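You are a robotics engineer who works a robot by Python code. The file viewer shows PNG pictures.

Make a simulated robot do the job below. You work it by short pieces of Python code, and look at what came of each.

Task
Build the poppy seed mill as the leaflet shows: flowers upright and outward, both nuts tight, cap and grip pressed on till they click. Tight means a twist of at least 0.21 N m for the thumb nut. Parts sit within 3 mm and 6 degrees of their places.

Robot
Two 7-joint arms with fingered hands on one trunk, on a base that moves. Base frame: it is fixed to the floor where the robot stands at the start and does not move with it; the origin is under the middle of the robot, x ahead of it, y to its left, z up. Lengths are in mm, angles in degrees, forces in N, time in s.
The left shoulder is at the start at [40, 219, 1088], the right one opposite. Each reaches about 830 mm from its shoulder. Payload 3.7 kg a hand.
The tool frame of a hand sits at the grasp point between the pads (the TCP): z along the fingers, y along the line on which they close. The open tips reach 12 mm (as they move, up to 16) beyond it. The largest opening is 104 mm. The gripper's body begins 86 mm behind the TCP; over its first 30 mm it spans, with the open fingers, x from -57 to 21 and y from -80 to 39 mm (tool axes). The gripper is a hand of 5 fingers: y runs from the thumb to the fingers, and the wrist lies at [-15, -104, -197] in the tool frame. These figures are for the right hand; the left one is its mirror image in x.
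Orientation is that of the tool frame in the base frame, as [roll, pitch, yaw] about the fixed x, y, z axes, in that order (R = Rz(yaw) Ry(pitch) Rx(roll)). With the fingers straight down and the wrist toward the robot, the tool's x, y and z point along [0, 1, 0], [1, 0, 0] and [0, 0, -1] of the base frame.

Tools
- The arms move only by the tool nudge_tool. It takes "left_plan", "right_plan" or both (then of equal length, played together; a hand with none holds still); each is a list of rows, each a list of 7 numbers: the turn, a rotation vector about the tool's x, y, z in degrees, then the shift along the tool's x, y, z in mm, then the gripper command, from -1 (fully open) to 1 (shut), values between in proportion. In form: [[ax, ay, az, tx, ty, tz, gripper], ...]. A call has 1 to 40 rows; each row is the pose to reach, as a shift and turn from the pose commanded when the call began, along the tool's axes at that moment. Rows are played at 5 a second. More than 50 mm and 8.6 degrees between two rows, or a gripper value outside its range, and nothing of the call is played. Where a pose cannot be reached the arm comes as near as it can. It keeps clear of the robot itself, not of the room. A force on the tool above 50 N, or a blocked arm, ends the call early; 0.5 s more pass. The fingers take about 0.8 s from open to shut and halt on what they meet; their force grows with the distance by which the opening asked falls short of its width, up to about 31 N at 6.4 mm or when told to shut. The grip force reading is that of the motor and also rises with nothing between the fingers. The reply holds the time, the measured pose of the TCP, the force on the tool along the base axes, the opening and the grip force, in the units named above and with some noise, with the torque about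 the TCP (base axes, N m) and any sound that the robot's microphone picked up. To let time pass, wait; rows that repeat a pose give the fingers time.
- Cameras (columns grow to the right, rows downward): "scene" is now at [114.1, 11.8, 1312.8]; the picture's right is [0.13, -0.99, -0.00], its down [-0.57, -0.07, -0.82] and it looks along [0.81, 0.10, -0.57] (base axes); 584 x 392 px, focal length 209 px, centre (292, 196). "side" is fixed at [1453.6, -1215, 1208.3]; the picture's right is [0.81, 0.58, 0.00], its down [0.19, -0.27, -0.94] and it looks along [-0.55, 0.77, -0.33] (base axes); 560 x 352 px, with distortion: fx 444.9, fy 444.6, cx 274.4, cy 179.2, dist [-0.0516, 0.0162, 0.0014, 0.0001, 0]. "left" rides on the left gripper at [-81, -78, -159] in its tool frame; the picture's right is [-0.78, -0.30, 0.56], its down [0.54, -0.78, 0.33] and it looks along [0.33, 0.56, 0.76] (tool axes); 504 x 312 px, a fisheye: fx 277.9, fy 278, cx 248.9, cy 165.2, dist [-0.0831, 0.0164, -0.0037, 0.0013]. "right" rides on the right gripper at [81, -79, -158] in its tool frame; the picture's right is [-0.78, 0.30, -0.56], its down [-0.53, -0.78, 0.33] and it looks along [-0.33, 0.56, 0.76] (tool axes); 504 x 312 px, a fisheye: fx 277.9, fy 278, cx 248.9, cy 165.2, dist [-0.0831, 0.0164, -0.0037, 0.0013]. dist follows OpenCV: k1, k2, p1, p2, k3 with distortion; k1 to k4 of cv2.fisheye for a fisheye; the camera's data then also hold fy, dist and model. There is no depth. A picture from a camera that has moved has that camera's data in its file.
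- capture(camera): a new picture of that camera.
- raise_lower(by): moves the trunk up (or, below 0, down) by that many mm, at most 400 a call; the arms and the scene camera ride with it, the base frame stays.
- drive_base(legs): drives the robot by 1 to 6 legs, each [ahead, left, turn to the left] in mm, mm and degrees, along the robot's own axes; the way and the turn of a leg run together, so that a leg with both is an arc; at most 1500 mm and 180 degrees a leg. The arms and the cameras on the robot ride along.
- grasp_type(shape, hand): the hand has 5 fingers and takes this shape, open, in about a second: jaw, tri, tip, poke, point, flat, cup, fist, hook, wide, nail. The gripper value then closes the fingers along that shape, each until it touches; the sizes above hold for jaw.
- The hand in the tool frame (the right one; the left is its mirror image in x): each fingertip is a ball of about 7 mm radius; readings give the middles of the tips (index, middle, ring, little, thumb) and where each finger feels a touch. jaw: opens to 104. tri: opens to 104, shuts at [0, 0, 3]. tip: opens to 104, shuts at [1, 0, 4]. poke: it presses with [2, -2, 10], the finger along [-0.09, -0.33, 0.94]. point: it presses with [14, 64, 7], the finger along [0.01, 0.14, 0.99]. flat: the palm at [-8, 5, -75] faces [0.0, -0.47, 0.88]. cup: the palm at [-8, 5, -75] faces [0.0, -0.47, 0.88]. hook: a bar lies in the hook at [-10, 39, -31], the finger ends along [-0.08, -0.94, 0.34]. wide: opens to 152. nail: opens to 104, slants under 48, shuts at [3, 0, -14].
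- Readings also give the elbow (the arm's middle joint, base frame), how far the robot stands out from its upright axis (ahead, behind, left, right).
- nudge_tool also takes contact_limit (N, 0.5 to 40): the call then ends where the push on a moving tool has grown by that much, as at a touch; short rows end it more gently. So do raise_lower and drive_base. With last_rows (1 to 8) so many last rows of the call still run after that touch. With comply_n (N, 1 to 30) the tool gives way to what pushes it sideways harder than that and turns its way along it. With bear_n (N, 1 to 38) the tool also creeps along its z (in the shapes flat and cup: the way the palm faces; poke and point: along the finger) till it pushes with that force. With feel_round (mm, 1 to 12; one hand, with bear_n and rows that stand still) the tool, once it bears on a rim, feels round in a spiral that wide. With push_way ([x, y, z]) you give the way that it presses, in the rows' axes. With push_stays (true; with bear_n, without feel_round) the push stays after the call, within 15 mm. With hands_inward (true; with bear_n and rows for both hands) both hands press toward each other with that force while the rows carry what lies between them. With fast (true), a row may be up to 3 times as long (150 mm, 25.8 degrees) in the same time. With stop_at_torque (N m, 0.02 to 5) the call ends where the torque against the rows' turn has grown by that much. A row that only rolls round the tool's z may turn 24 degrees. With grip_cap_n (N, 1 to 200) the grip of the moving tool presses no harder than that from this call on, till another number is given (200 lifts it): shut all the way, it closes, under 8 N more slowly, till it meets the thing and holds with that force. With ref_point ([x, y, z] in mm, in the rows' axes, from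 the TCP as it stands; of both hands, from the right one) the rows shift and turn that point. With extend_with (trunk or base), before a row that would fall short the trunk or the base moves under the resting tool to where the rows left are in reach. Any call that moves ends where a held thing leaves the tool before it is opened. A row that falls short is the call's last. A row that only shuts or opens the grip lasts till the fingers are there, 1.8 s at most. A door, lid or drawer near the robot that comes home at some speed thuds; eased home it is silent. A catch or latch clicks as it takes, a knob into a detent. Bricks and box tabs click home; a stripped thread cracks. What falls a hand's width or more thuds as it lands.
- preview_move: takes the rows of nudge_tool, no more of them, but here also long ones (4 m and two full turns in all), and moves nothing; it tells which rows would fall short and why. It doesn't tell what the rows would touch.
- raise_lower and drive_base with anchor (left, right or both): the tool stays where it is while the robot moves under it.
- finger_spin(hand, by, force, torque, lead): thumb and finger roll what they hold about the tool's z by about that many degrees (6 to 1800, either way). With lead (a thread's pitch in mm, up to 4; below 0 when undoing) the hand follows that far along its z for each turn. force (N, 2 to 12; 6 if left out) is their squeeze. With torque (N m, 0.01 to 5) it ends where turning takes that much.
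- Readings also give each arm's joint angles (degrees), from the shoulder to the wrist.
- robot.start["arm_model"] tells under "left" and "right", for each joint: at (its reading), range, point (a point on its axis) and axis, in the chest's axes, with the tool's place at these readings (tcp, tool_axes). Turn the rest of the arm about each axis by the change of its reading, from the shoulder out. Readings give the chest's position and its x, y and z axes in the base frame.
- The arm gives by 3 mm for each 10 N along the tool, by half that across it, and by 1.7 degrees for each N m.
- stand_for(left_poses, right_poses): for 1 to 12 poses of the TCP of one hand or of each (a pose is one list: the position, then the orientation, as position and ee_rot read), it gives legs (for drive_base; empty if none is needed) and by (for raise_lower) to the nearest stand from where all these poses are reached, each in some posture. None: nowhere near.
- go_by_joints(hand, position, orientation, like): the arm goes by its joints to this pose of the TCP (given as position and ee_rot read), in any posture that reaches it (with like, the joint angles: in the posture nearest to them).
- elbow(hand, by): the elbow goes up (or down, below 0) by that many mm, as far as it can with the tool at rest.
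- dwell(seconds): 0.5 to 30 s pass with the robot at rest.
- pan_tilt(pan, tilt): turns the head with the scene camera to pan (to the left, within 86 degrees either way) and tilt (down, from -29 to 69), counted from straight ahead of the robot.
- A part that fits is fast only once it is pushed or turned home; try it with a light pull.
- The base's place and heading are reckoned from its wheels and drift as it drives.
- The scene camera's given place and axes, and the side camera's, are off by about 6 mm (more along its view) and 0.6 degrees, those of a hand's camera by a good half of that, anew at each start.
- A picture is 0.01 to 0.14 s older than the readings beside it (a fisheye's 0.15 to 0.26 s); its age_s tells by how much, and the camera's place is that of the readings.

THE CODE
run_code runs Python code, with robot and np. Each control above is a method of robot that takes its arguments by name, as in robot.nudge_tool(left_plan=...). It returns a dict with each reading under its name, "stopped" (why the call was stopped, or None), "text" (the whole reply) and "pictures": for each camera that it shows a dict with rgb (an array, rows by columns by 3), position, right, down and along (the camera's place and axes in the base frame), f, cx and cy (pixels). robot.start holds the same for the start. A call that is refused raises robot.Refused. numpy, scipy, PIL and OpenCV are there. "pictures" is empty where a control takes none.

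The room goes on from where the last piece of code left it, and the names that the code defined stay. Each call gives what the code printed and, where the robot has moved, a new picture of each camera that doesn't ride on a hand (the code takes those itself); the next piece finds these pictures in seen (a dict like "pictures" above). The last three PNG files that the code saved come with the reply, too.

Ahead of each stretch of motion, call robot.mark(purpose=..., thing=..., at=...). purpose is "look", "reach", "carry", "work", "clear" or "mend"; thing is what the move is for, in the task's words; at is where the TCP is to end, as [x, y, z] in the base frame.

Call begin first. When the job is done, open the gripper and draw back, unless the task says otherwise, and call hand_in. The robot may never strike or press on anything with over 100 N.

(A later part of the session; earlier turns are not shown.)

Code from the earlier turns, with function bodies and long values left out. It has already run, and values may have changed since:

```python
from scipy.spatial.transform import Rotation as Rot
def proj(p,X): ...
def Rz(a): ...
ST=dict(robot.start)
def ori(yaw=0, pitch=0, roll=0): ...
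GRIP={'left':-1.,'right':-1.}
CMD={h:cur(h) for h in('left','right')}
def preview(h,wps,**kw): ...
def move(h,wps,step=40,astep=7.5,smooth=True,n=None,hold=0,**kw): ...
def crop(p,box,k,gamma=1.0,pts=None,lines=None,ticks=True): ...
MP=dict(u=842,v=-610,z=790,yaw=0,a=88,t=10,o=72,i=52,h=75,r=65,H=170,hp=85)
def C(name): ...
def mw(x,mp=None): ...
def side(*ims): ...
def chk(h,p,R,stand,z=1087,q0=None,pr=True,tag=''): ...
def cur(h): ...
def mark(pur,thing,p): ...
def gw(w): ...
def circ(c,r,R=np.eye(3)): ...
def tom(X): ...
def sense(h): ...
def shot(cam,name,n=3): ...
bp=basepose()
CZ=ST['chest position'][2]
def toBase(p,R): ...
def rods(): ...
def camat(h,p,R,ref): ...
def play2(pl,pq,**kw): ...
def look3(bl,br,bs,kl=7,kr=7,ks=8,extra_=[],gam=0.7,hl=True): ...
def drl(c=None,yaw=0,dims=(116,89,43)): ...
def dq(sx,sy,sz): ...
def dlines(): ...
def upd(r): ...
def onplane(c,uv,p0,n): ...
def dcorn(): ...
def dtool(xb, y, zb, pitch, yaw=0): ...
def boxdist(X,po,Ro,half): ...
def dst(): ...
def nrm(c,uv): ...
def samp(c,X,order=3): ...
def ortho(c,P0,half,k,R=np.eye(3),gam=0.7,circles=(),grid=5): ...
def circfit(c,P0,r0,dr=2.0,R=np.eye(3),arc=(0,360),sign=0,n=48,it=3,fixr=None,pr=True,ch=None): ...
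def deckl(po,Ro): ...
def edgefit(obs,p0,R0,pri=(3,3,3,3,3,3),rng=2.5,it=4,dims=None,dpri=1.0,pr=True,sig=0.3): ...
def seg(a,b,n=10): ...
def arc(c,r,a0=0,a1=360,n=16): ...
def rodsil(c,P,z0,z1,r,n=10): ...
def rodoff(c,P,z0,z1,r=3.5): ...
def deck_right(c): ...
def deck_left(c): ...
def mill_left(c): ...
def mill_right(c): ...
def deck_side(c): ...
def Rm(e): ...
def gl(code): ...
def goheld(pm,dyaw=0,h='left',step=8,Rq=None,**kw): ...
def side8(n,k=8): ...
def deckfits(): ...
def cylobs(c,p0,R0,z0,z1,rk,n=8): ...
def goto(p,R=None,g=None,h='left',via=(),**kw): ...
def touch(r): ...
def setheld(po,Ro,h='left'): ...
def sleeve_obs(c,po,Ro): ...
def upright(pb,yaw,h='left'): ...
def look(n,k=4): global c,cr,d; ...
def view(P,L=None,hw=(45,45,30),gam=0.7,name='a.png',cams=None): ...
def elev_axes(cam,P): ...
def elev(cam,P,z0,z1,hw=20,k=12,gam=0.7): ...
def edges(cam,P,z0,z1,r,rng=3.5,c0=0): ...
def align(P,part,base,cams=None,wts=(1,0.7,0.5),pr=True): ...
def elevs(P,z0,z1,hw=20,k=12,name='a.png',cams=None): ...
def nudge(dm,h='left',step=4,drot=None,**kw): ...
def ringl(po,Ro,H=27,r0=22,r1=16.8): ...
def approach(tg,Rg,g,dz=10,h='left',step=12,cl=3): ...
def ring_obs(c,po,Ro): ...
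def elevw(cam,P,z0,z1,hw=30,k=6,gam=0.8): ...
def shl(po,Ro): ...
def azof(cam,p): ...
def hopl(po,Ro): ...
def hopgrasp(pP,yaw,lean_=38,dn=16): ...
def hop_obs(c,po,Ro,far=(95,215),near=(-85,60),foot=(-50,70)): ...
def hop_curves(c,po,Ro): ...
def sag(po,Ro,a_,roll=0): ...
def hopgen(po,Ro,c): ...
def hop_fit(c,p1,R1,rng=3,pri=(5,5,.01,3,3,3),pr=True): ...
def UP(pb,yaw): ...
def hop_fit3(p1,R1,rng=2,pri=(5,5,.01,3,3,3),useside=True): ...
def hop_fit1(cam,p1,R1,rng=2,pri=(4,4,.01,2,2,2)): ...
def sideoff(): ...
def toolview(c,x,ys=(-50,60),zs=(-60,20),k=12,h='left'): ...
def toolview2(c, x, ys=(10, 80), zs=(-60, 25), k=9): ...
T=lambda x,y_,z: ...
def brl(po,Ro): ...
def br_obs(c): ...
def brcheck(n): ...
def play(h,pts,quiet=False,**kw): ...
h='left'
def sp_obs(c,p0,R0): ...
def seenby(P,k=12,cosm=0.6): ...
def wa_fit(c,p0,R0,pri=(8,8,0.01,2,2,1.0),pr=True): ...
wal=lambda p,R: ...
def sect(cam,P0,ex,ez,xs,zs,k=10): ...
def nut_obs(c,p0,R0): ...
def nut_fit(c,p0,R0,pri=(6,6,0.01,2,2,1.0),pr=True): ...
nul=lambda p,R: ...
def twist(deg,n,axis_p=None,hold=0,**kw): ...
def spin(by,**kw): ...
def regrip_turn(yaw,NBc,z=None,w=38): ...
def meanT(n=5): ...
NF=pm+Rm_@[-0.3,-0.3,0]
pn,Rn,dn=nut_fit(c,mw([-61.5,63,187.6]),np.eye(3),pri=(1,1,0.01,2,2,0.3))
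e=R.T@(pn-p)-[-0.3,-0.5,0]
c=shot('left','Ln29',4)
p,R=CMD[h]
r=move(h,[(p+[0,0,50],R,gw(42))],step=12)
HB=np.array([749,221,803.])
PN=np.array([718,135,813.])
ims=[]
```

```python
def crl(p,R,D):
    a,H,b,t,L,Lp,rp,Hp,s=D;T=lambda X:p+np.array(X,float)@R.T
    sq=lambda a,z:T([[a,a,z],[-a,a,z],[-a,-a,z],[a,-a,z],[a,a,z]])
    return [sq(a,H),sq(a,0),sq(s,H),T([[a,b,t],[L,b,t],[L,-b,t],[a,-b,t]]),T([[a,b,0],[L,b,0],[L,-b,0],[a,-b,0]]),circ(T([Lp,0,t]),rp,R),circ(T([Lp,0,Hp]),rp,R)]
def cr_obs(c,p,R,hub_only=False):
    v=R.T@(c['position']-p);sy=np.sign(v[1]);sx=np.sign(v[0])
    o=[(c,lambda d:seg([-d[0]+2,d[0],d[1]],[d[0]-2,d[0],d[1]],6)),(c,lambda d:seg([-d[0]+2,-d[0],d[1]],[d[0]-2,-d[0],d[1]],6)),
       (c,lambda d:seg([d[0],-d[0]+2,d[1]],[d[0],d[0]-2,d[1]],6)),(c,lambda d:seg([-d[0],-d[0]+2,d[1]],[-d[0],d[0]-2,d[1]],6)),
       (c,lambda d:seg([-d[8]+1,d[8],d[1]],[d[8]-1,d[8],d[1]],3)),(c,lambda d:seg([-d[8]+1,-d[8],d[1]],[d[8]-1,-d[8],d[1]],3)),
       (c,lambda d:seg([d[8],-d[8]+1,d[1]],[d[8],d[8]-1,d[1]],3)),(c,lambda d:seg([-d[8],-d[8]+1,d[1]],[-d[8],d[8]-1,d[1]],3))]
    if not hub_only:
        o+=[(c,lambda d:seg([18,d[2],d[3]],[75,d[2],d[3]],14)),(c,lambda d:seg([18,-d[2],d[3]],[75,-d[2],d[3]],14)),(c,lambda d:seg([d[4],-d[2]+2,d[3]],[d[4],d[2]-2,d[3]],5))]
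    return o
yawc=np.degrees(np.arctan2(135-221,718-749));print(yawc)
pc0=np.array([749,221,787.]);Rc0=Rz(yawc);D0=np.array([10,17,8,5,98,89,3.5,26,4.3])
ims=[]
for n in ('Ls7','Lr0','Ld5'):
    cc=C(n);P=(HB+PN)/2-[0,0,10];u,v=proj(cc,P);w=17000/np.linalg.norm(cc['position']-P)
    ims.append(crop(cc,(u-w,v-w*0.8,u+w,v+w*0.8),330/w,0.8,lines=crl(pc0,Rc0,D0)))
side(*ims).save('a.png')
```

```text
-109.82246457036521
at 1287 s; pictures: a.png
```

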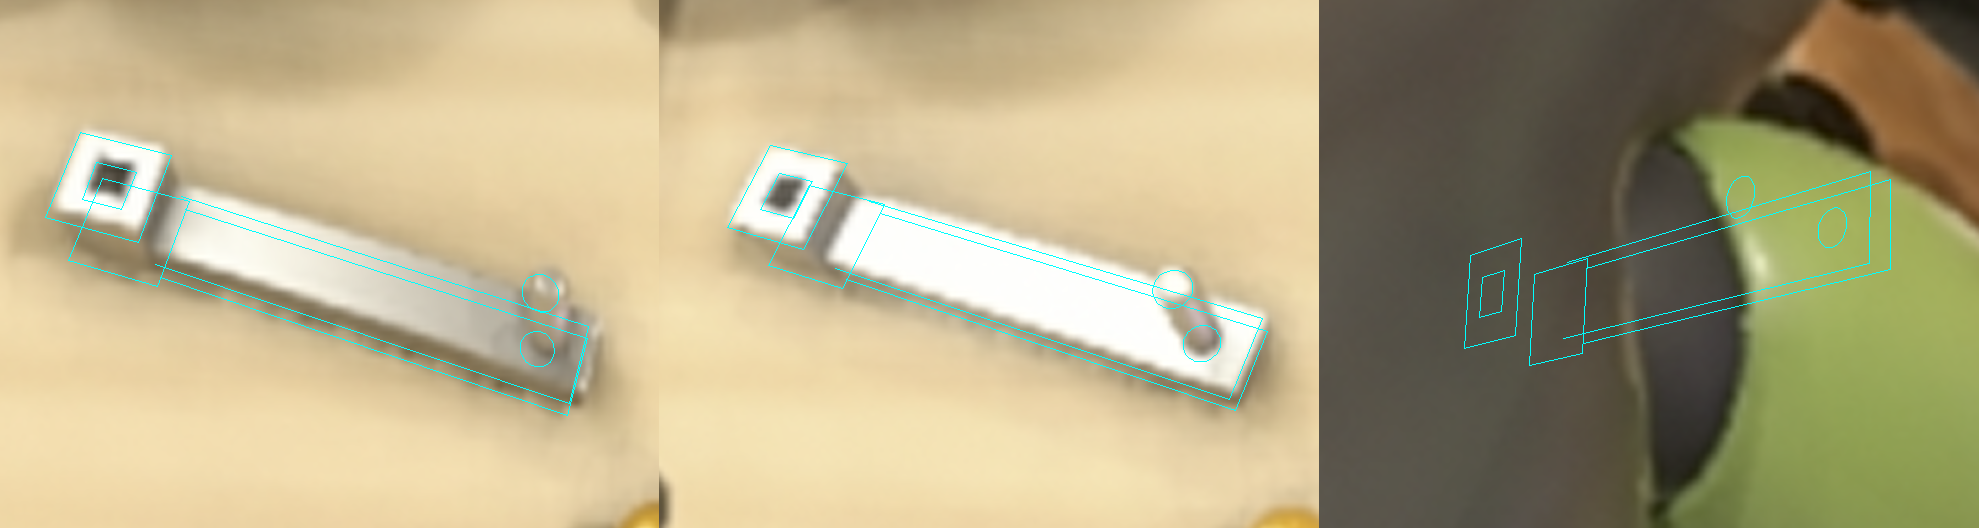

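```python
Q=Rz(MP['yaw'])
def sqn(ang,P=(0,0),s=3.9):
    Rq=Q@Rz(ang);o=mw([P[0],P[1],0]);T=lambda X:o+np.array(X,float)@Rq.T
    L=[T([[s,s,z],[-s,s,z],[-s,-s,z],[s,-s,z],[s,s,z]]) for z in(192.5,211.5)]
    return L+[circ(mw([P[0],P[1],192.5]),5.5)]
ims=[]
for n in ('La6','Lc0','La4'):
    cc=C(n);print(n,tom(cc['position']).round())
    ims.append(elev(cc,(0,0),178,232,13,22,gam=0.8))
side(*ims).save('a.png')
cs=[C(n) for n in ('Ls7','Lr0','Lr1')]
for cc in cs:
    pc1,Rc1,D1=edgefit(cr_obs(cc,pc0,Rc0),pc0+[1.5,-0.5,0],Rc0,pri=(.01,.01,3,3,3,.01),dims=[9.5,17.5,8,5.5,99,89,3,26,4.0],dpri=np.array([1,0.01,1,0.01,2,1,1,1,1]),rng=2.5)
    print(pc1,np.degrees(np.arctan2(Rc1[1,0],Rc1[0,0])))
ims=[]
cc=cs[0];pc1,Rc1,D1=edgefit(cr_obs(cc,pc0,Rc0),pc0+[1.5,-0.5,0],Rc0,pri=(.01,.01,3,3,3,.01),dims=[9.5,17.5,8,5.5,99,89,3,26,4.0],dpri=np.array([1,0.01,1,0.01,2,1,1,1,1]),rng=2.5,pr=False)
P=(HB+PN)/2-[0,0,10];u,v=proj(cc,P);w=17000/np.linalg.norm(cc['position']-P)
crop(cc,(u-w,v-w*0.6,u+w,v+w*0.6),900/w,0.8,lines=crl(pc1,Rc1,D1)).save('b.png')
```

```text
La6 [ -23. -108.  346.]
Lc0 [-170.   43.  393.]
La4 [ -23. -109.  416.]
edgefit [ 0.    0.    0.66 -0.12  0.24 -0.  ] dims [  9.25  17.5    7.67   5.5  100.76  89.     3.    26.     3.86] sd [0.01 0.01 0.15 0.09 0.1  0.01 0.09 0.01 0.09 0.01 0.29 1.   1.   1.
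 0.12] mean res [0.23, 0.09, 0.01, -0.08, 0.05, 0.06, 0.07, 0.03, -0.09, -0.08, 0.13]
[750.76567507 220.53379176 786.99998454] -109.1610200414297
edgefit [ 0.    0.    0.58 -0.61 -1.1  -0.  ] dims [ 9.4  17.5   8.06  5.5  99.39 89.    3.   26.    3.66] sd [0.01 0.01 0.13 0.12 0.1  0.01 0.1  0.01 0.08 0.01 0.19 1.   1.   1.
 0.14] mean res [0.24, -0.02, 0.13, -0.12, 0.16, 0.2, -0.14, 0.02, -0.05, -0.07, -0.0]
[749.66824575 221.45062952 786.99997996] -109.24506274988484
edgefit [ 0.    0.    0.7  -0.57 -1.96 -0.  ] dims [ 9.4  17.5   8.07  5.5  99.77 89.    3.   26.    3.57] sd [0.01 0.01 0.13 0.12 0.1  0.01 0.1  0.01 0.08 0.01 0.19 1.   1.   1.
 0.13] mean res [0.26, -0.04, 0.16, -0.13, 0.12, -0.0, -0.01, -0.09, -0.06, -0.06, 0.0]
[748.84840267 221.70174112 786.9999917 ] -109.12231251934047
at 1287 s; pictures: a.png, b.png
```

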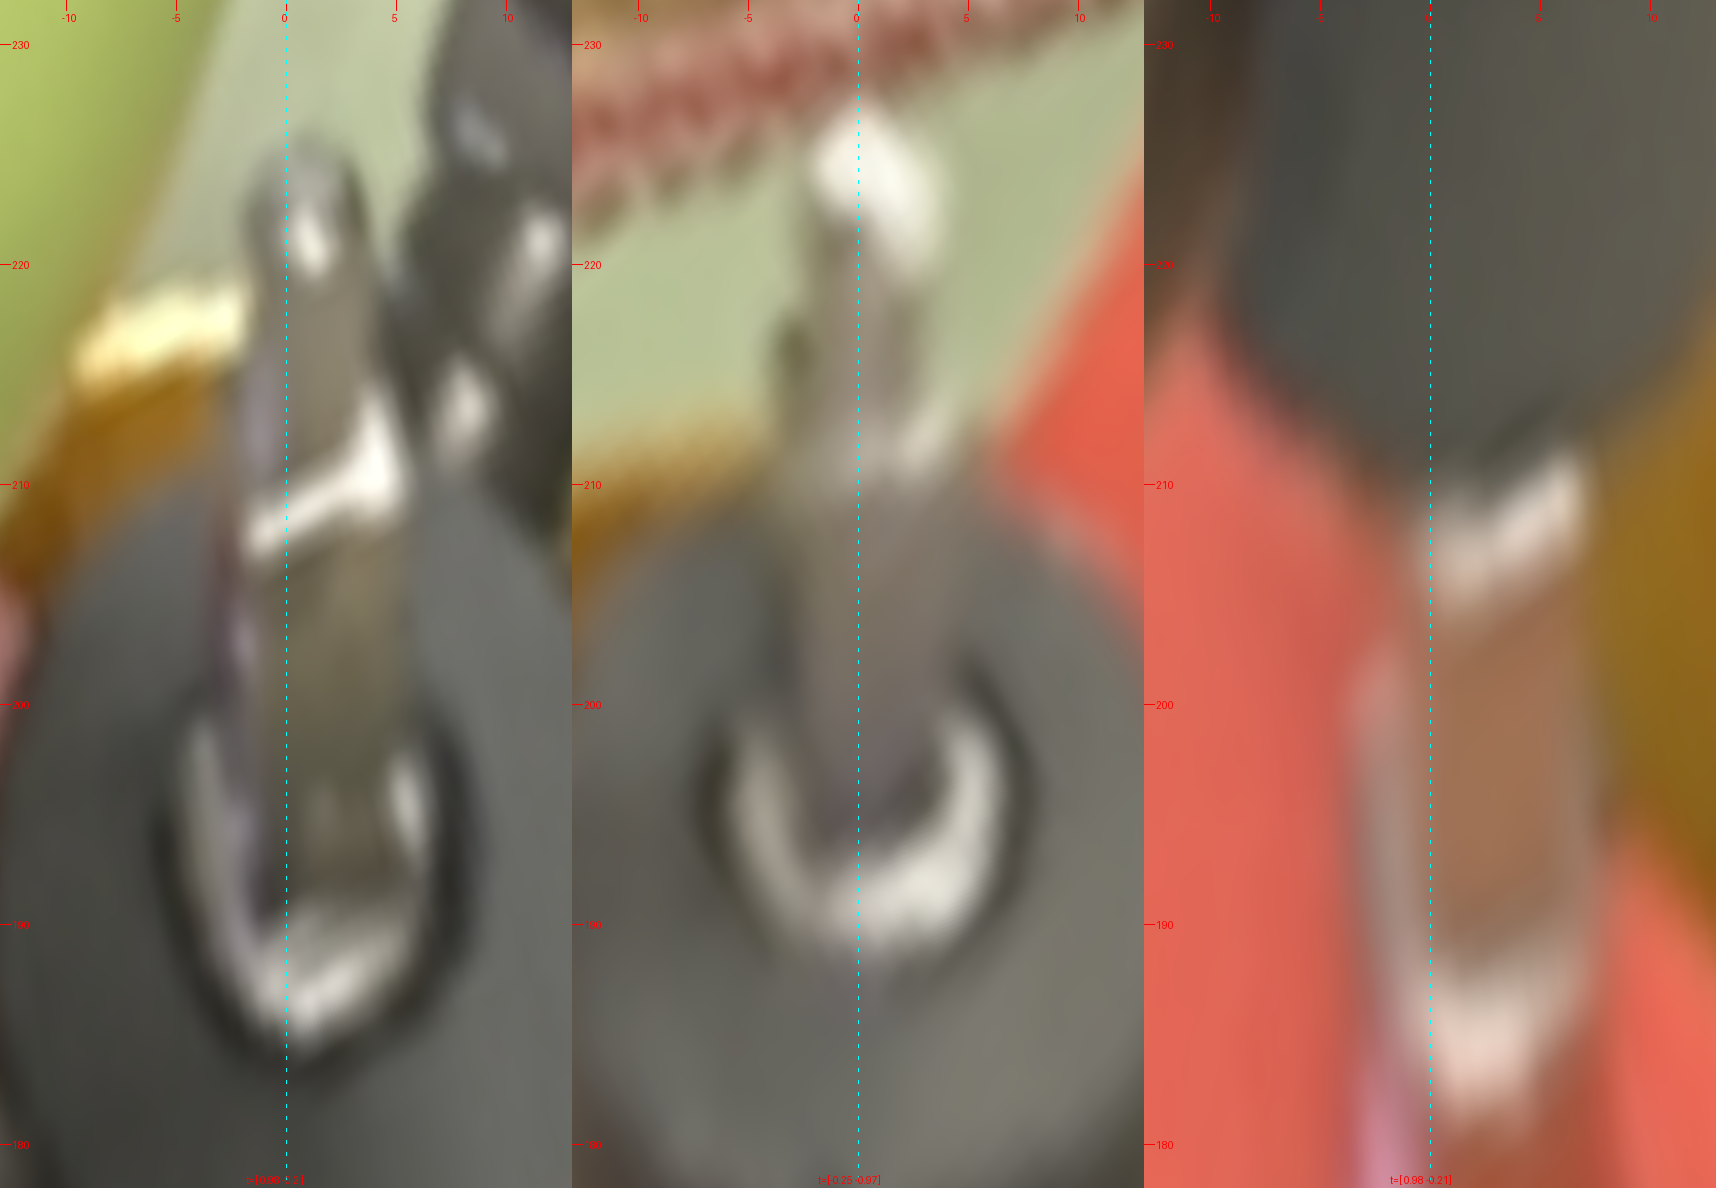

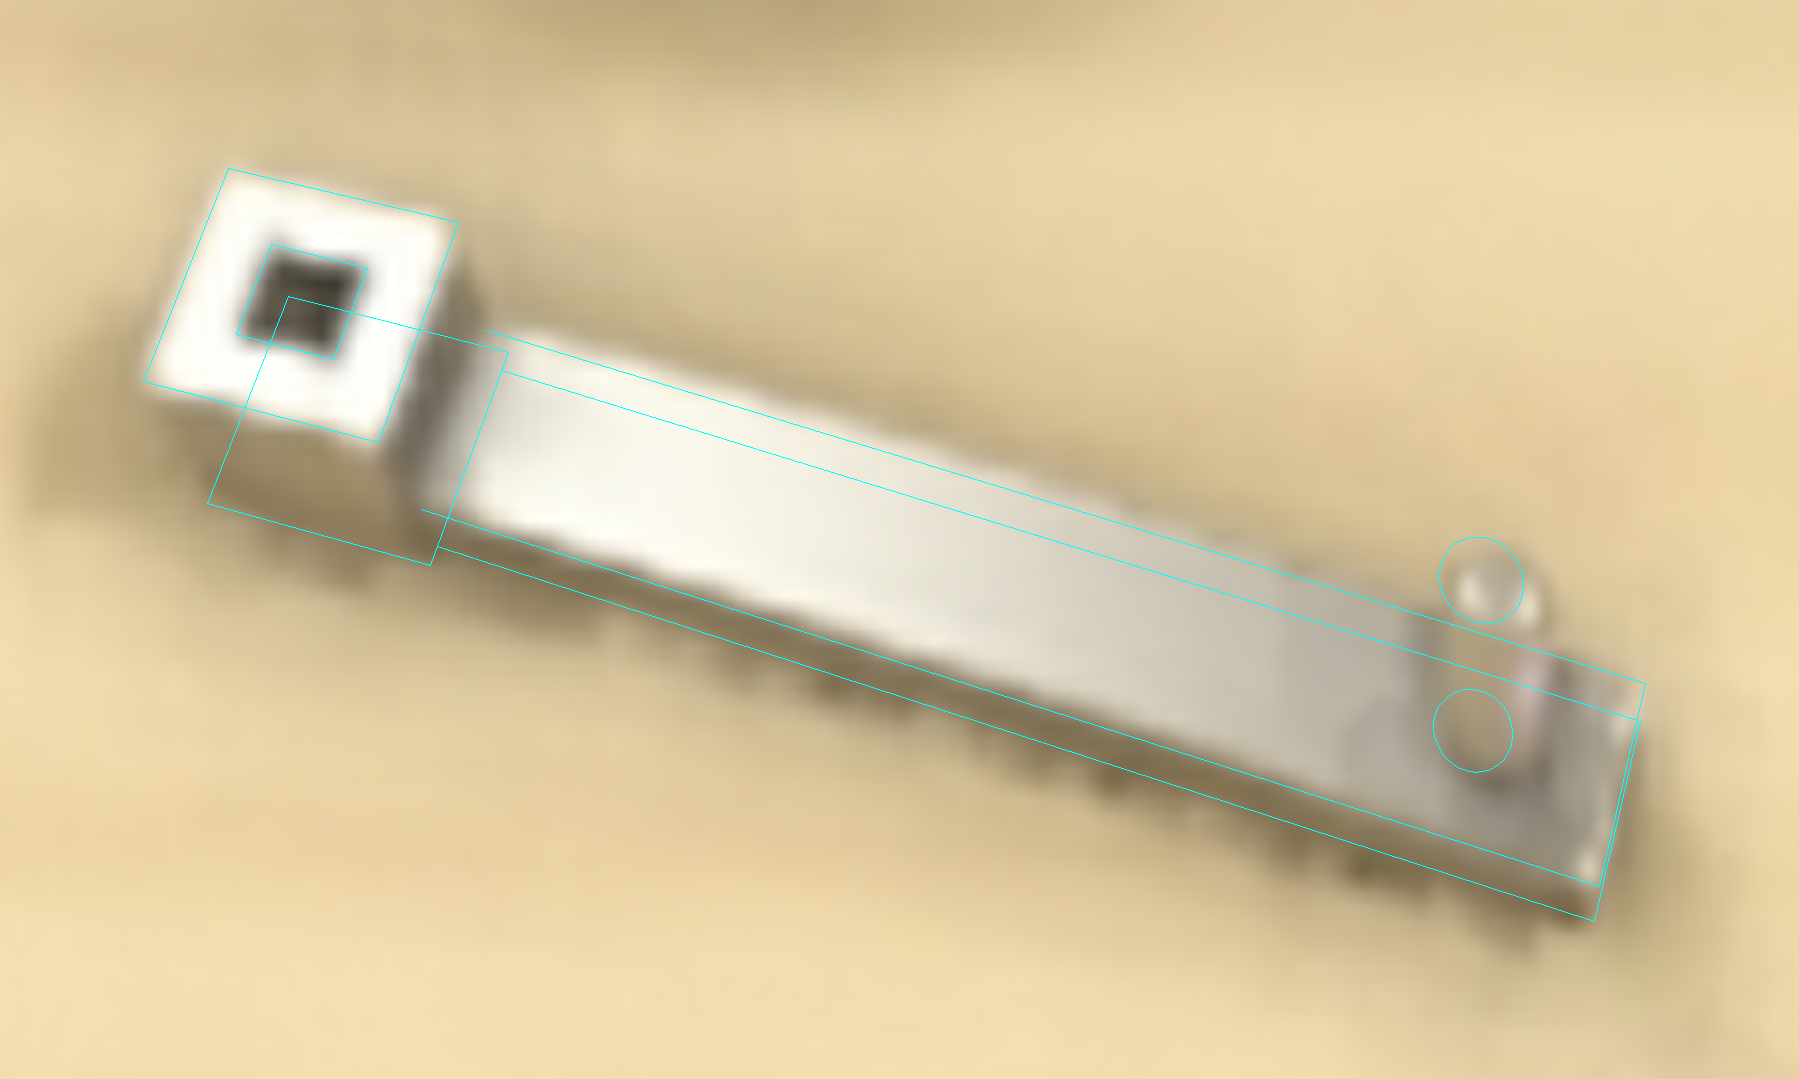

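```python
pc1=np.array([749.7,221.3,787.]);Rc1=Rz(-109.2);DC=np.array([9.3,18,8,6,100,90,3.5,26,4.0])
tg=pc1+Rc1@[27,0,0]+[0,0,11];print(tg)
for yaw,pi_ in ((-19.2,0),):
    for q0_ in (None,[60,90,-100,70,75,-15,35],[20,80,-40,60,100,-30,-30],[-10,64,20,54,102,-56,-63]):
        chk(h,tg,ori(yaw,pi_),bp,z=CZ,q0=None if q0_ is None else np.array(q0_,float),tag=str(yaw))
Rg=ori(-19.2)
wps=[(np.array([790,-400,1030.]),ori(-38),gw(80)),(np.array([780,-100,960.]),ori(-25),gw(50)),(np.array([750,150,880.]),Rg,gw(34)),(tg+[0,0,40],Rg,gw(32)),(tg,Rg,gw(32))]
preview(h,wps,step=35)
print(ST['left_joint angles'],ST['chest position'],ST['trunk travel left (down, up)'])
```

```text
[740.82060054 195.801838   798.        ]
-19.2      left err 0 margin 1 [ 169  118 -140   29   91  -66  -77] elbow [ 463.   27. 1065.]
-19.2      left err 0 margin 1 [ 169  118 -140   29   91  -66  -77] elbow [ 463.   27. 1065.]
-19.2      left err 0 margin 27 [-13  64  35  29  97 -64 -77] elbow [ 461.   31. 1071.]
-19.2      left err 0 margin 27 [-11  62  39  29  91 -66 -77] elbow [ 463.   27. 1065.]
23 rows: left hand would fall short: row 23 (row 23: joint 1, 3 at its end (1 is at the shoulder); short by 6.0 mm and 0.0 degrees; another posture of the arm reaches the last pose; with extend_with the robot looks for a place from which the rows are in reach)
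left fingertips at the last pose, as now bent (base frame): [[732.0, 314.0, 796.0], [702.0, 328.0, 847.0], [701.0, 344.0, 856.0], [702.0, 355.0, 862.0], [676.0, 323.0, 797.0]]
[75.2, 40.8, -65.1, 102.6, 60.5, -76.2, 34.3] [308.0, -384.7, 1202.6] [-440.0, 31.0]
at 1289 s; pictures: scene, side
```

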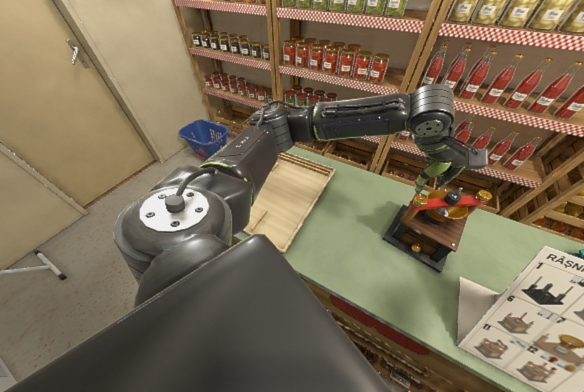

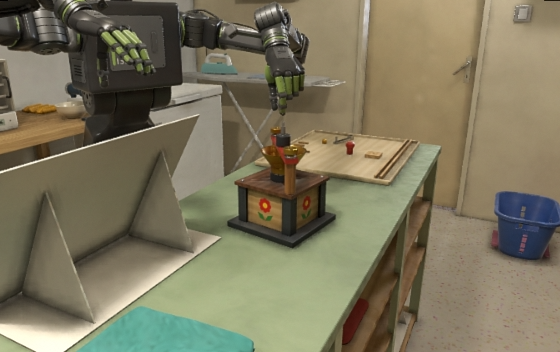

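```python
for via in ([(np.array([850,-400,1040.]),ori(-40)),(np.array([880,-100,960.]),ori(-35)),(np.array([830,100,890.]),ori(-28))],
            [(np.array([860,-400,1040.]),ori(-45)),(np.array([900,-150,930.]),ori(-45)),(np.array([840,50,880.]),ori(-40)),(np.array([770,160,860.]),ori(-28))],
            [(np.array([860,-400,1040.]),ori(-30)),(np.array([900,-100,960.]),ori(-20)),(np.array([840,120,900.]),ori(-15))]):
    wps=[(p_,R_,gw(50)) for p_,R_ in via]+[(tg+[0,0,40],Rg,gw(32)),(tg,Rg,gw(32))]
    preview(h,wps,step=35)
for yaw in (60,70.8): chk(h,pc1+[0,0,16],ori(yaw),bp,z=CZ,tag=str(yaw))
for z in (CZ-50,CZ-100): chk(h,tg,Rg,bp,z=z,q0=np.array([60,90,-100,70,75,-15,35.]),tag=str(z))
```

```text
25 rows: left hand would fall short: row 23, 24, 25 (row 23: joint 3, 5 at its end (1 is at the shoulder); short by 23.0 mm and 1.0 degrees; another posture of the arm reaches the last pose; with extend_with the robot looks for a place from which the rows are in reach)
left fingertips at the last pose, as now bent (base frame): [[732.0, 314.0, 796.0], [702.0, 328.0, 847.0], [701.0, 344.0, 856.0], [702.0, 355.0, 862.0], [676.0, 323.0, 797.0]]
25 rows: every row is in reach
left fingertips at the last pose, as now bent (base frame): [[732.0, 314.0, 796.0], [702.0, 328.0, 847.0], [701.0, 344.0, 856.0], [702.0, 355.0, 862.0], [676.0, 323.0, 797.0]]
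25 rows: left hand would fall short: row 24, 25 (row 24: joint 3, 5 at its end (1 is at the shoulder); short by 25.0 mm and 1.0 degrees; another posture of the arm reaches the last pose; with extend_with the robot looks for a place from which the rows are in reach)
left fingertips at the last pose, as now bent (base frame): [[732.0, 314.0, 796.0], [702.0, 328.0, 847.0], [701.0, 344.0, 856.0], [702.0, 355.0, 862.0], [676.0, 323.0, 797.0]]
60         left err 0 margin 54 [ 22  93 -77  64  66 -27  90] elbow [ 490.   49. 1201.]
70.8       left err 0 margin 56 [ 23  91 -74  63  65 -37  96] elbow [ 494.   47. 1192.]
1150.9     left err 0 margin 14 [ 156  116 -131   41   92  -69  -68] elbow [ 437.   42. 1030.]
1100.9     left err 0 margin 23 [ 138  112 -124   48  102  -67  -62] elbow [ 421.   59. 1016.]
at 1291 s; pictures: scene, side
```

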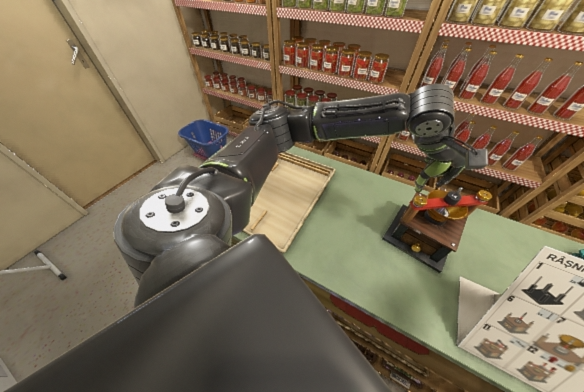

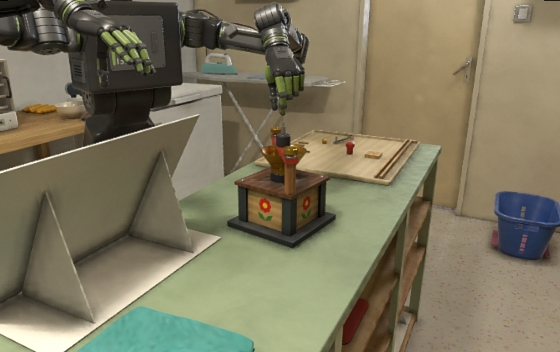

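```python
mark('reach','crank',tg)
r=upd(robot.grasp_type(shape='tri',hand='left'));GRIP[h]=-1;sense(h)
wps=[(np.array([860,-400,1040.]),ori(-45),gw(90)),(np.array([900,-150,930.]),ori(-45),gw(60)),(np.array([840,50,885.]),ori(-40),gw(45)),(np.array([770,160,862.]),ori(-28),gw(34)),(tg+[0,0,38],Rg,gw(32))]
pv=preview(h,wps+[(tg,Rg,gw(32))],step=35)
if 'every row' in pv['text']:
    r=move(h,wps,step=35)
    c=shot('left','Lc1',4)
    p,R=cur(h);ft=np.array(ST['left_fingertips']);print(ft[[0,1,4]])
    u,v=proj(c,pc1+Rc1@[45,0,0])
    crop(c,(u-120,v-90,u+110,v+80),7,0.7,lines=crl(pc1,Rc1,DC),pts=[p+R@ft[0],p+R@ft[1],p+R@ft[4]]).save('a.png')
```

```text
25 rows: every row is in reach
left fingertips at the last pose, as now bent (base frame): [[760.0, 301.0, 797.0], [763.0, 317.0, 796.0], [701.0, 344.0, 856.0], [702.0, 355.0, 862.0], [646.0, 329.0, 797.0]]
left t 1300.9 pos [751.1 196.3 836.9] err [0. 0. 0.] rot err [0. 0. 0.] F [ 0.5 -0.7 -0.3] T [0.   0.01 0.02] w 30.7 gf 0.0 q [-24.2, 68.0, 34.4, 36.1, 106.9, -63.1, -72.0]
[[ -8.9  23.    3.9]
 [  8.5  22.6   4.4]
 [ -0.3 -23.9   3.8]]
at 1301 s; pictures: scene, side, a.png
```

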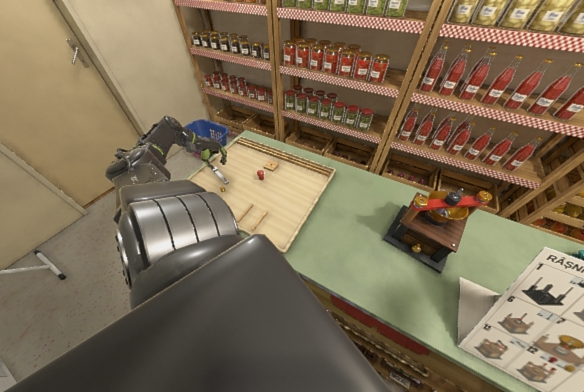

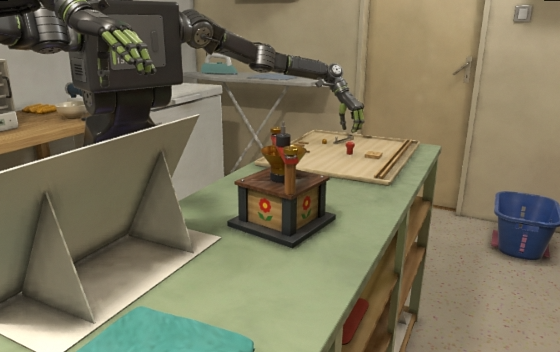

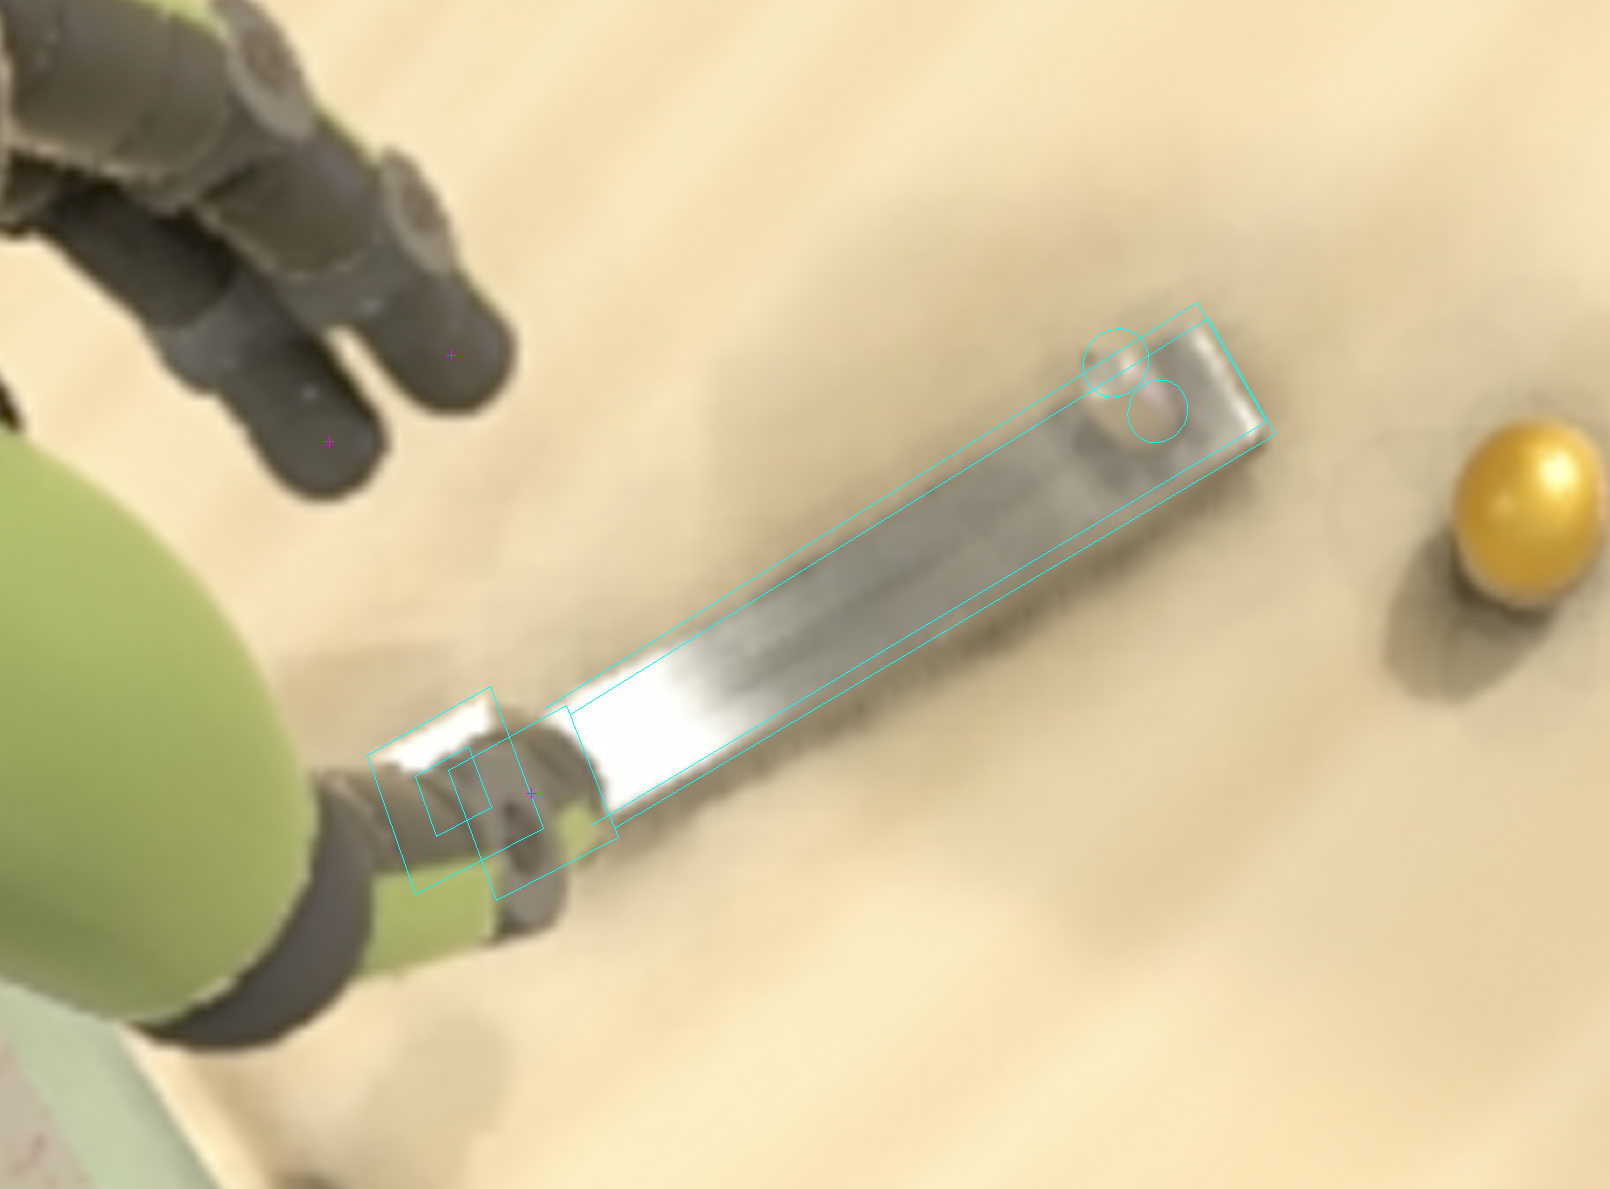

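```python
print(r['text'][-600:])
p,R=cur(h);print(Rot.from_matrix(R@Rg.T).as_rotvec(degrees=True))
def cr_obs2(c):
    return [(c,lambda d:seg([22,d[2],d[3]],[78,d[2],d[3]],14)),(c,lambda d:seg([22,-d[2],d[3]],[95,-d[2],d[3]],14)),(c,lambda d:seg([d[4],-d[2]+2,d[3]],[d[4],d[2]-2,d[3]],6))]
pc2,Rc2,D2=edgefit(cr_obs2(c)+[(c,lambda d:seg([-7,9.3,18],[7,9.3,18],5))],pc1,Rc1,pri=(.01,.01,3,3,3,.01),dims=DC,dpri=np.array([.01,.01,.5,.01,.01,.01,.01,.01,.01]),rng=3)
print(pc2,np.degrees(np.arctan2(Rc2[1,0],Rc2[0,0])))
side(ortho(c,pc2+Rc2@[50,0,6],(62,22),14,R=Rc2).rotate(90,expand=True)).save('a.png')
```

```text
e: 0.2
right_shape: jaw
right_fingertips: [[5.7, 58.3, 2.7], [-11.9, 59.3, 3.5], [-28.4, 58.9, 0.6], [-43.3, 55.8, -18.3], [-0.3, -58.3, 1.1]]
right_joint angles: [108.9, 69.4, -94.2, 127.8, -108.3, 54.2, -138.4]
right_elbow: [348.0, -917.9, 1244.7]
left joints allow a turn about the tool's z of: [0.0, -30.0]
trunk travel left (down, up): [-440.0, 31.0]
robot x, y, heading: [308.7, -383.9, -13.1]
stands out: [534.0, 314.0, 837.0, 573.0]
chest position: [307.7, -380.8, 1205.7]
chest axes: [[0.9739, -0.2271, -0.0004], [0.2271, 0.9739, -0.0014], [0.0008, 0.0013, 1.0]]
head pan, tilt: [51.9, 49.9]
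[ 0.13173722  0.12496219 -0.76630807]
edgefit [ 0.   -0.   -0.02 -1.   -0.72 -0.  ] dims [  9.3   18.     8.19   6.   100.    90.     3.5   26.     4.  ] sd [0.01 0.01 0.13 0.1  0.14 0.01 0.01 0.01 0.08 0.01 0.01 0.01 0.01 0.01
 0.01] mean res [0.08, -0.15, -0.0, 0.15]
[749.3505074  222.47651156 786.99998166] -109.22360001926607
at 1301 s; pictures: a.png
```

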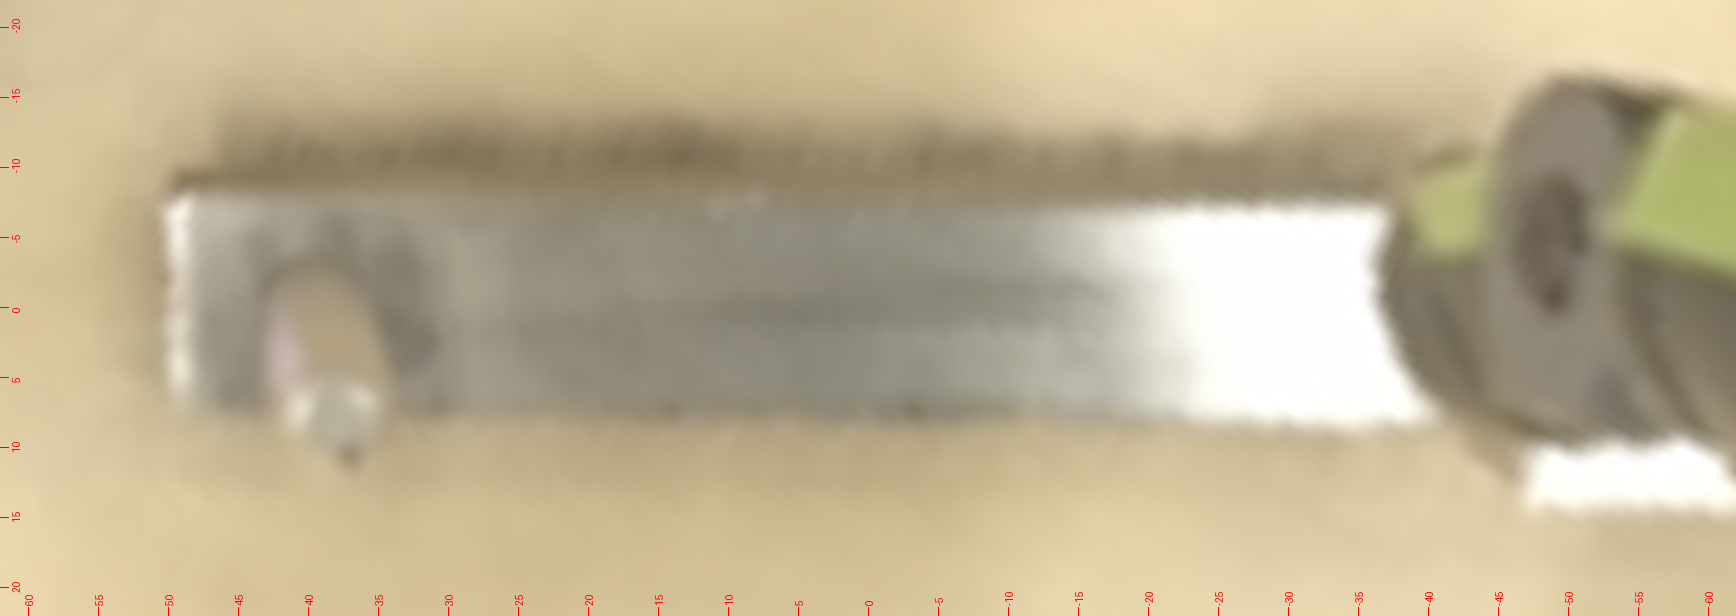

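```python
tg=pc2+Rc2@[27,0.3,0];tg[2]=801
r=approach(tg,Rg,gw(30),dz=14,cl=2);touch(r)
c=shot('left','Lc2',4)
p,R=cur(h);ft=np.array(ST['left_fingertips']);print(ft[[0,1,4]],Rot.from_matrix(R@Rg.T).as_rotvec(degrees=True))
pc3,Rc3,D3=edgefit(cr_obs2(c),pc2,Rc2,pri=(.01,.01,3,3,3,.01),dims=DC,dpri=np.array([.01,.01,.5,.01,.01,.01,.01,.01,.01]),rng=3)
print(pc3,R.T@(pc3-p),R.T@Rc3[:,0])
u,v=proj(c,pc1+Rc1@[45,0,0])
crop(c,(u-130,v-110,u+140,v+90),6,0.7,lines=crl(pc3,Rc3,DC),pts=[p+R@ft[0],p+R@ft[1],p+R@ft[4]]).save('a.png')
```

```text
miss [ 0.3 -0.   0.2]
left t 1306.0 pos [739.6 195.8 801.7] err [-0.9 -1.1  0.7] rot err [-0.6  0.   0.1] F [0.1 0.2 0.3] T [-0.03 -0.    0.02] w 29.4 gf 0.1 q [-18.0, 65.1, 30.8, 31.1, 105.9, -62.1, -76.5]
[] [[-9.2, 22.8, 3.9], [8.7, 21.8, 3.8], [0.7, -23.1, 3.4]]
[[ -9.2  22.8   3.9]
 [  8.7  21.8   3.8]
 [  0.7 -23.1   3.4]] [-0.5042074   0.0151346   0.07782911]
edgefit [ 0.    0.   -0.53  0.75 -0.66 -0.  ] dims [  9.3   18.     8.06   6.   100.    90.     3.5   26.     4.  ] sd [0.01 0.01 0.15 0.49 0.16 0.01 0.01 0.01 0.06 0.01 0.01 0.01 0.01 0.01
 0.01] mean res [-0.03, -0.03, -0.07]
[748.48225591 221.9809826  786.99997922] [27.85596318 -0.22128716 14.59873906] [-0.99990355 -0.0110828   0.00836981]
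at 1306 s; pictures: scene, side, a.png
```

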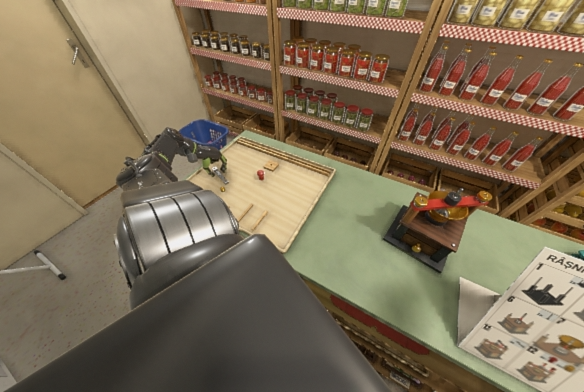

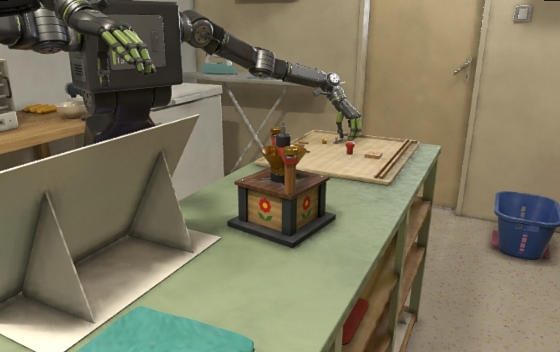

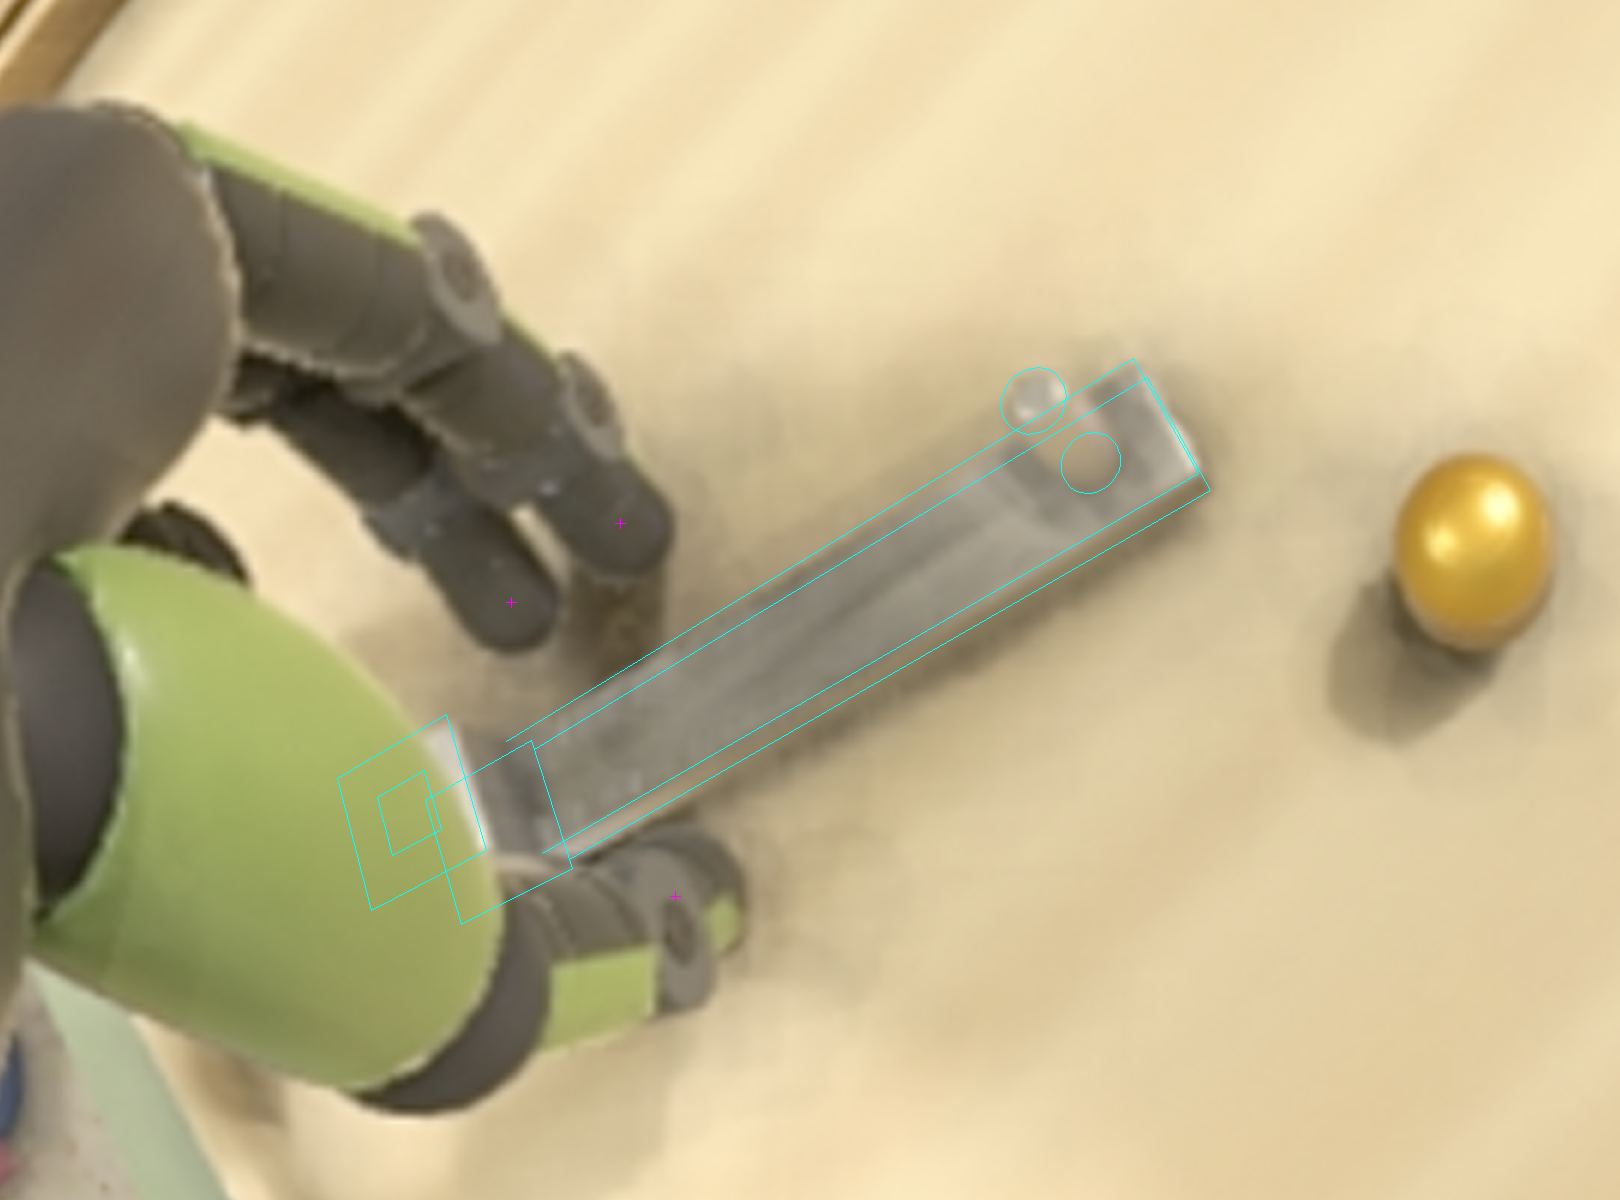

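```python
p,R=CMD[h]
r=move(h,[(p+[0,0,-7],R,gw(30))],step=2,contact_limit=1.5);touch(r)
p,R=CMD[h]
r=play(h,[(p+[0,0,-0.5],R,1)]*2,grip_cap_n=8);touch(r)
c=shot('left','Lc3',4)
p,R=cur(h);ft=np.array(ST['left_fingertips'])
pc4,Rc4,D4=edgefit([(c,lambda d:seg([50,d[2],d[3]],[78,d[2],d[3]],10)),(c,lambda d:seg([42,-d[2],d[3]],[95,-d[2],d[3]],14)),(c,lambda d:seg([d[4],-d[2]+2,d[3]],[d[4],d[2]-2,d[3]],6))],pc3,Rc3,pri=(.01,.01,3,3,3,.01),dims=DC,dpri=np.array([.01,.01,.5,.01,.01,.01,.01,.01,.01]),rng=3)
print(pc4,R.T@(pc4-p),R.T@Rc4[:,0])
u,v=proj(c,pc1+Rc1@[45,0,0])
crop(c,(u-130,v-110,u+140,v+90),6,0.7,lines=crl(pc4,Rc4,DC),pts=[p+R@ft[0],p+R@ft[1],p+R@ft[4]]).save('a.png')
```

```text
left t 1309.8 pos [739.9 196.1 797. ] err [-0.5 -0.8  0. ] rot err [-0.5 -0.1  0.2] F [-0.7  0.5  0.4] T [ 0.02 -0.    0.01] w 29.4 gf 0.0 q [-16.5, 64.9, 30.0, 29.8, 105.6, -62.2, -77.5]
  | stopped in row 4 (left hand): the force on the tool changed by as much as was asked; the commanded pose now lies on the row's line, as far along as the tool got
['left_touch: [-, -, -, -, [-3.7, -25.8, 11.8]]'] [[-9.2, 22.8, 3.9], [8.7, 21.8, 3.8], [0.7, -23.1, 3.4]]
left t 1311.3 pos [740.1 196.4 797. ] err [-0.3 -0.5  0.5] rot err [-0.6 -0.2  0.3] F [0.7 0.3 3.6] T [-0.01 -0.02  0.02] w 10.6 gf 8.1 q [-15.6, 65.0, 29.5, 29.0, 105.5, -62.4, -78.0]
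['left_touch: [[-8.4, 6.7, 5.5], [8.9, 5.4, 4.4], -, -, [0.5, -10.4, 3.7]]'] [[-9.1, 10.7, 4.7], [9.4, 10.9, 4.6], [-0.8, -15.3, 2.9]]
edgefit [ 0.    0.    0.12 -0.69 -1.61 -0.  ] dims [  9.3   18.     7.93   6.   100.    90.     3.5   26.     4.  ] sd [0.01 0.01 0.26 0.47 0.32 0.01 0.01 0.01 0.07 0.01 0.01 0.01 0.01 0.01
 0.01] mean res [-0.01, 0.04, -0.12]
[747.20139012 223.16938248 786.99996968] [27.62531437 -1.98726813  9.91292134] [-0.99989206 -0.01252177  0.00768594]
at 1312 s; pictures: scene, side, a.png
```

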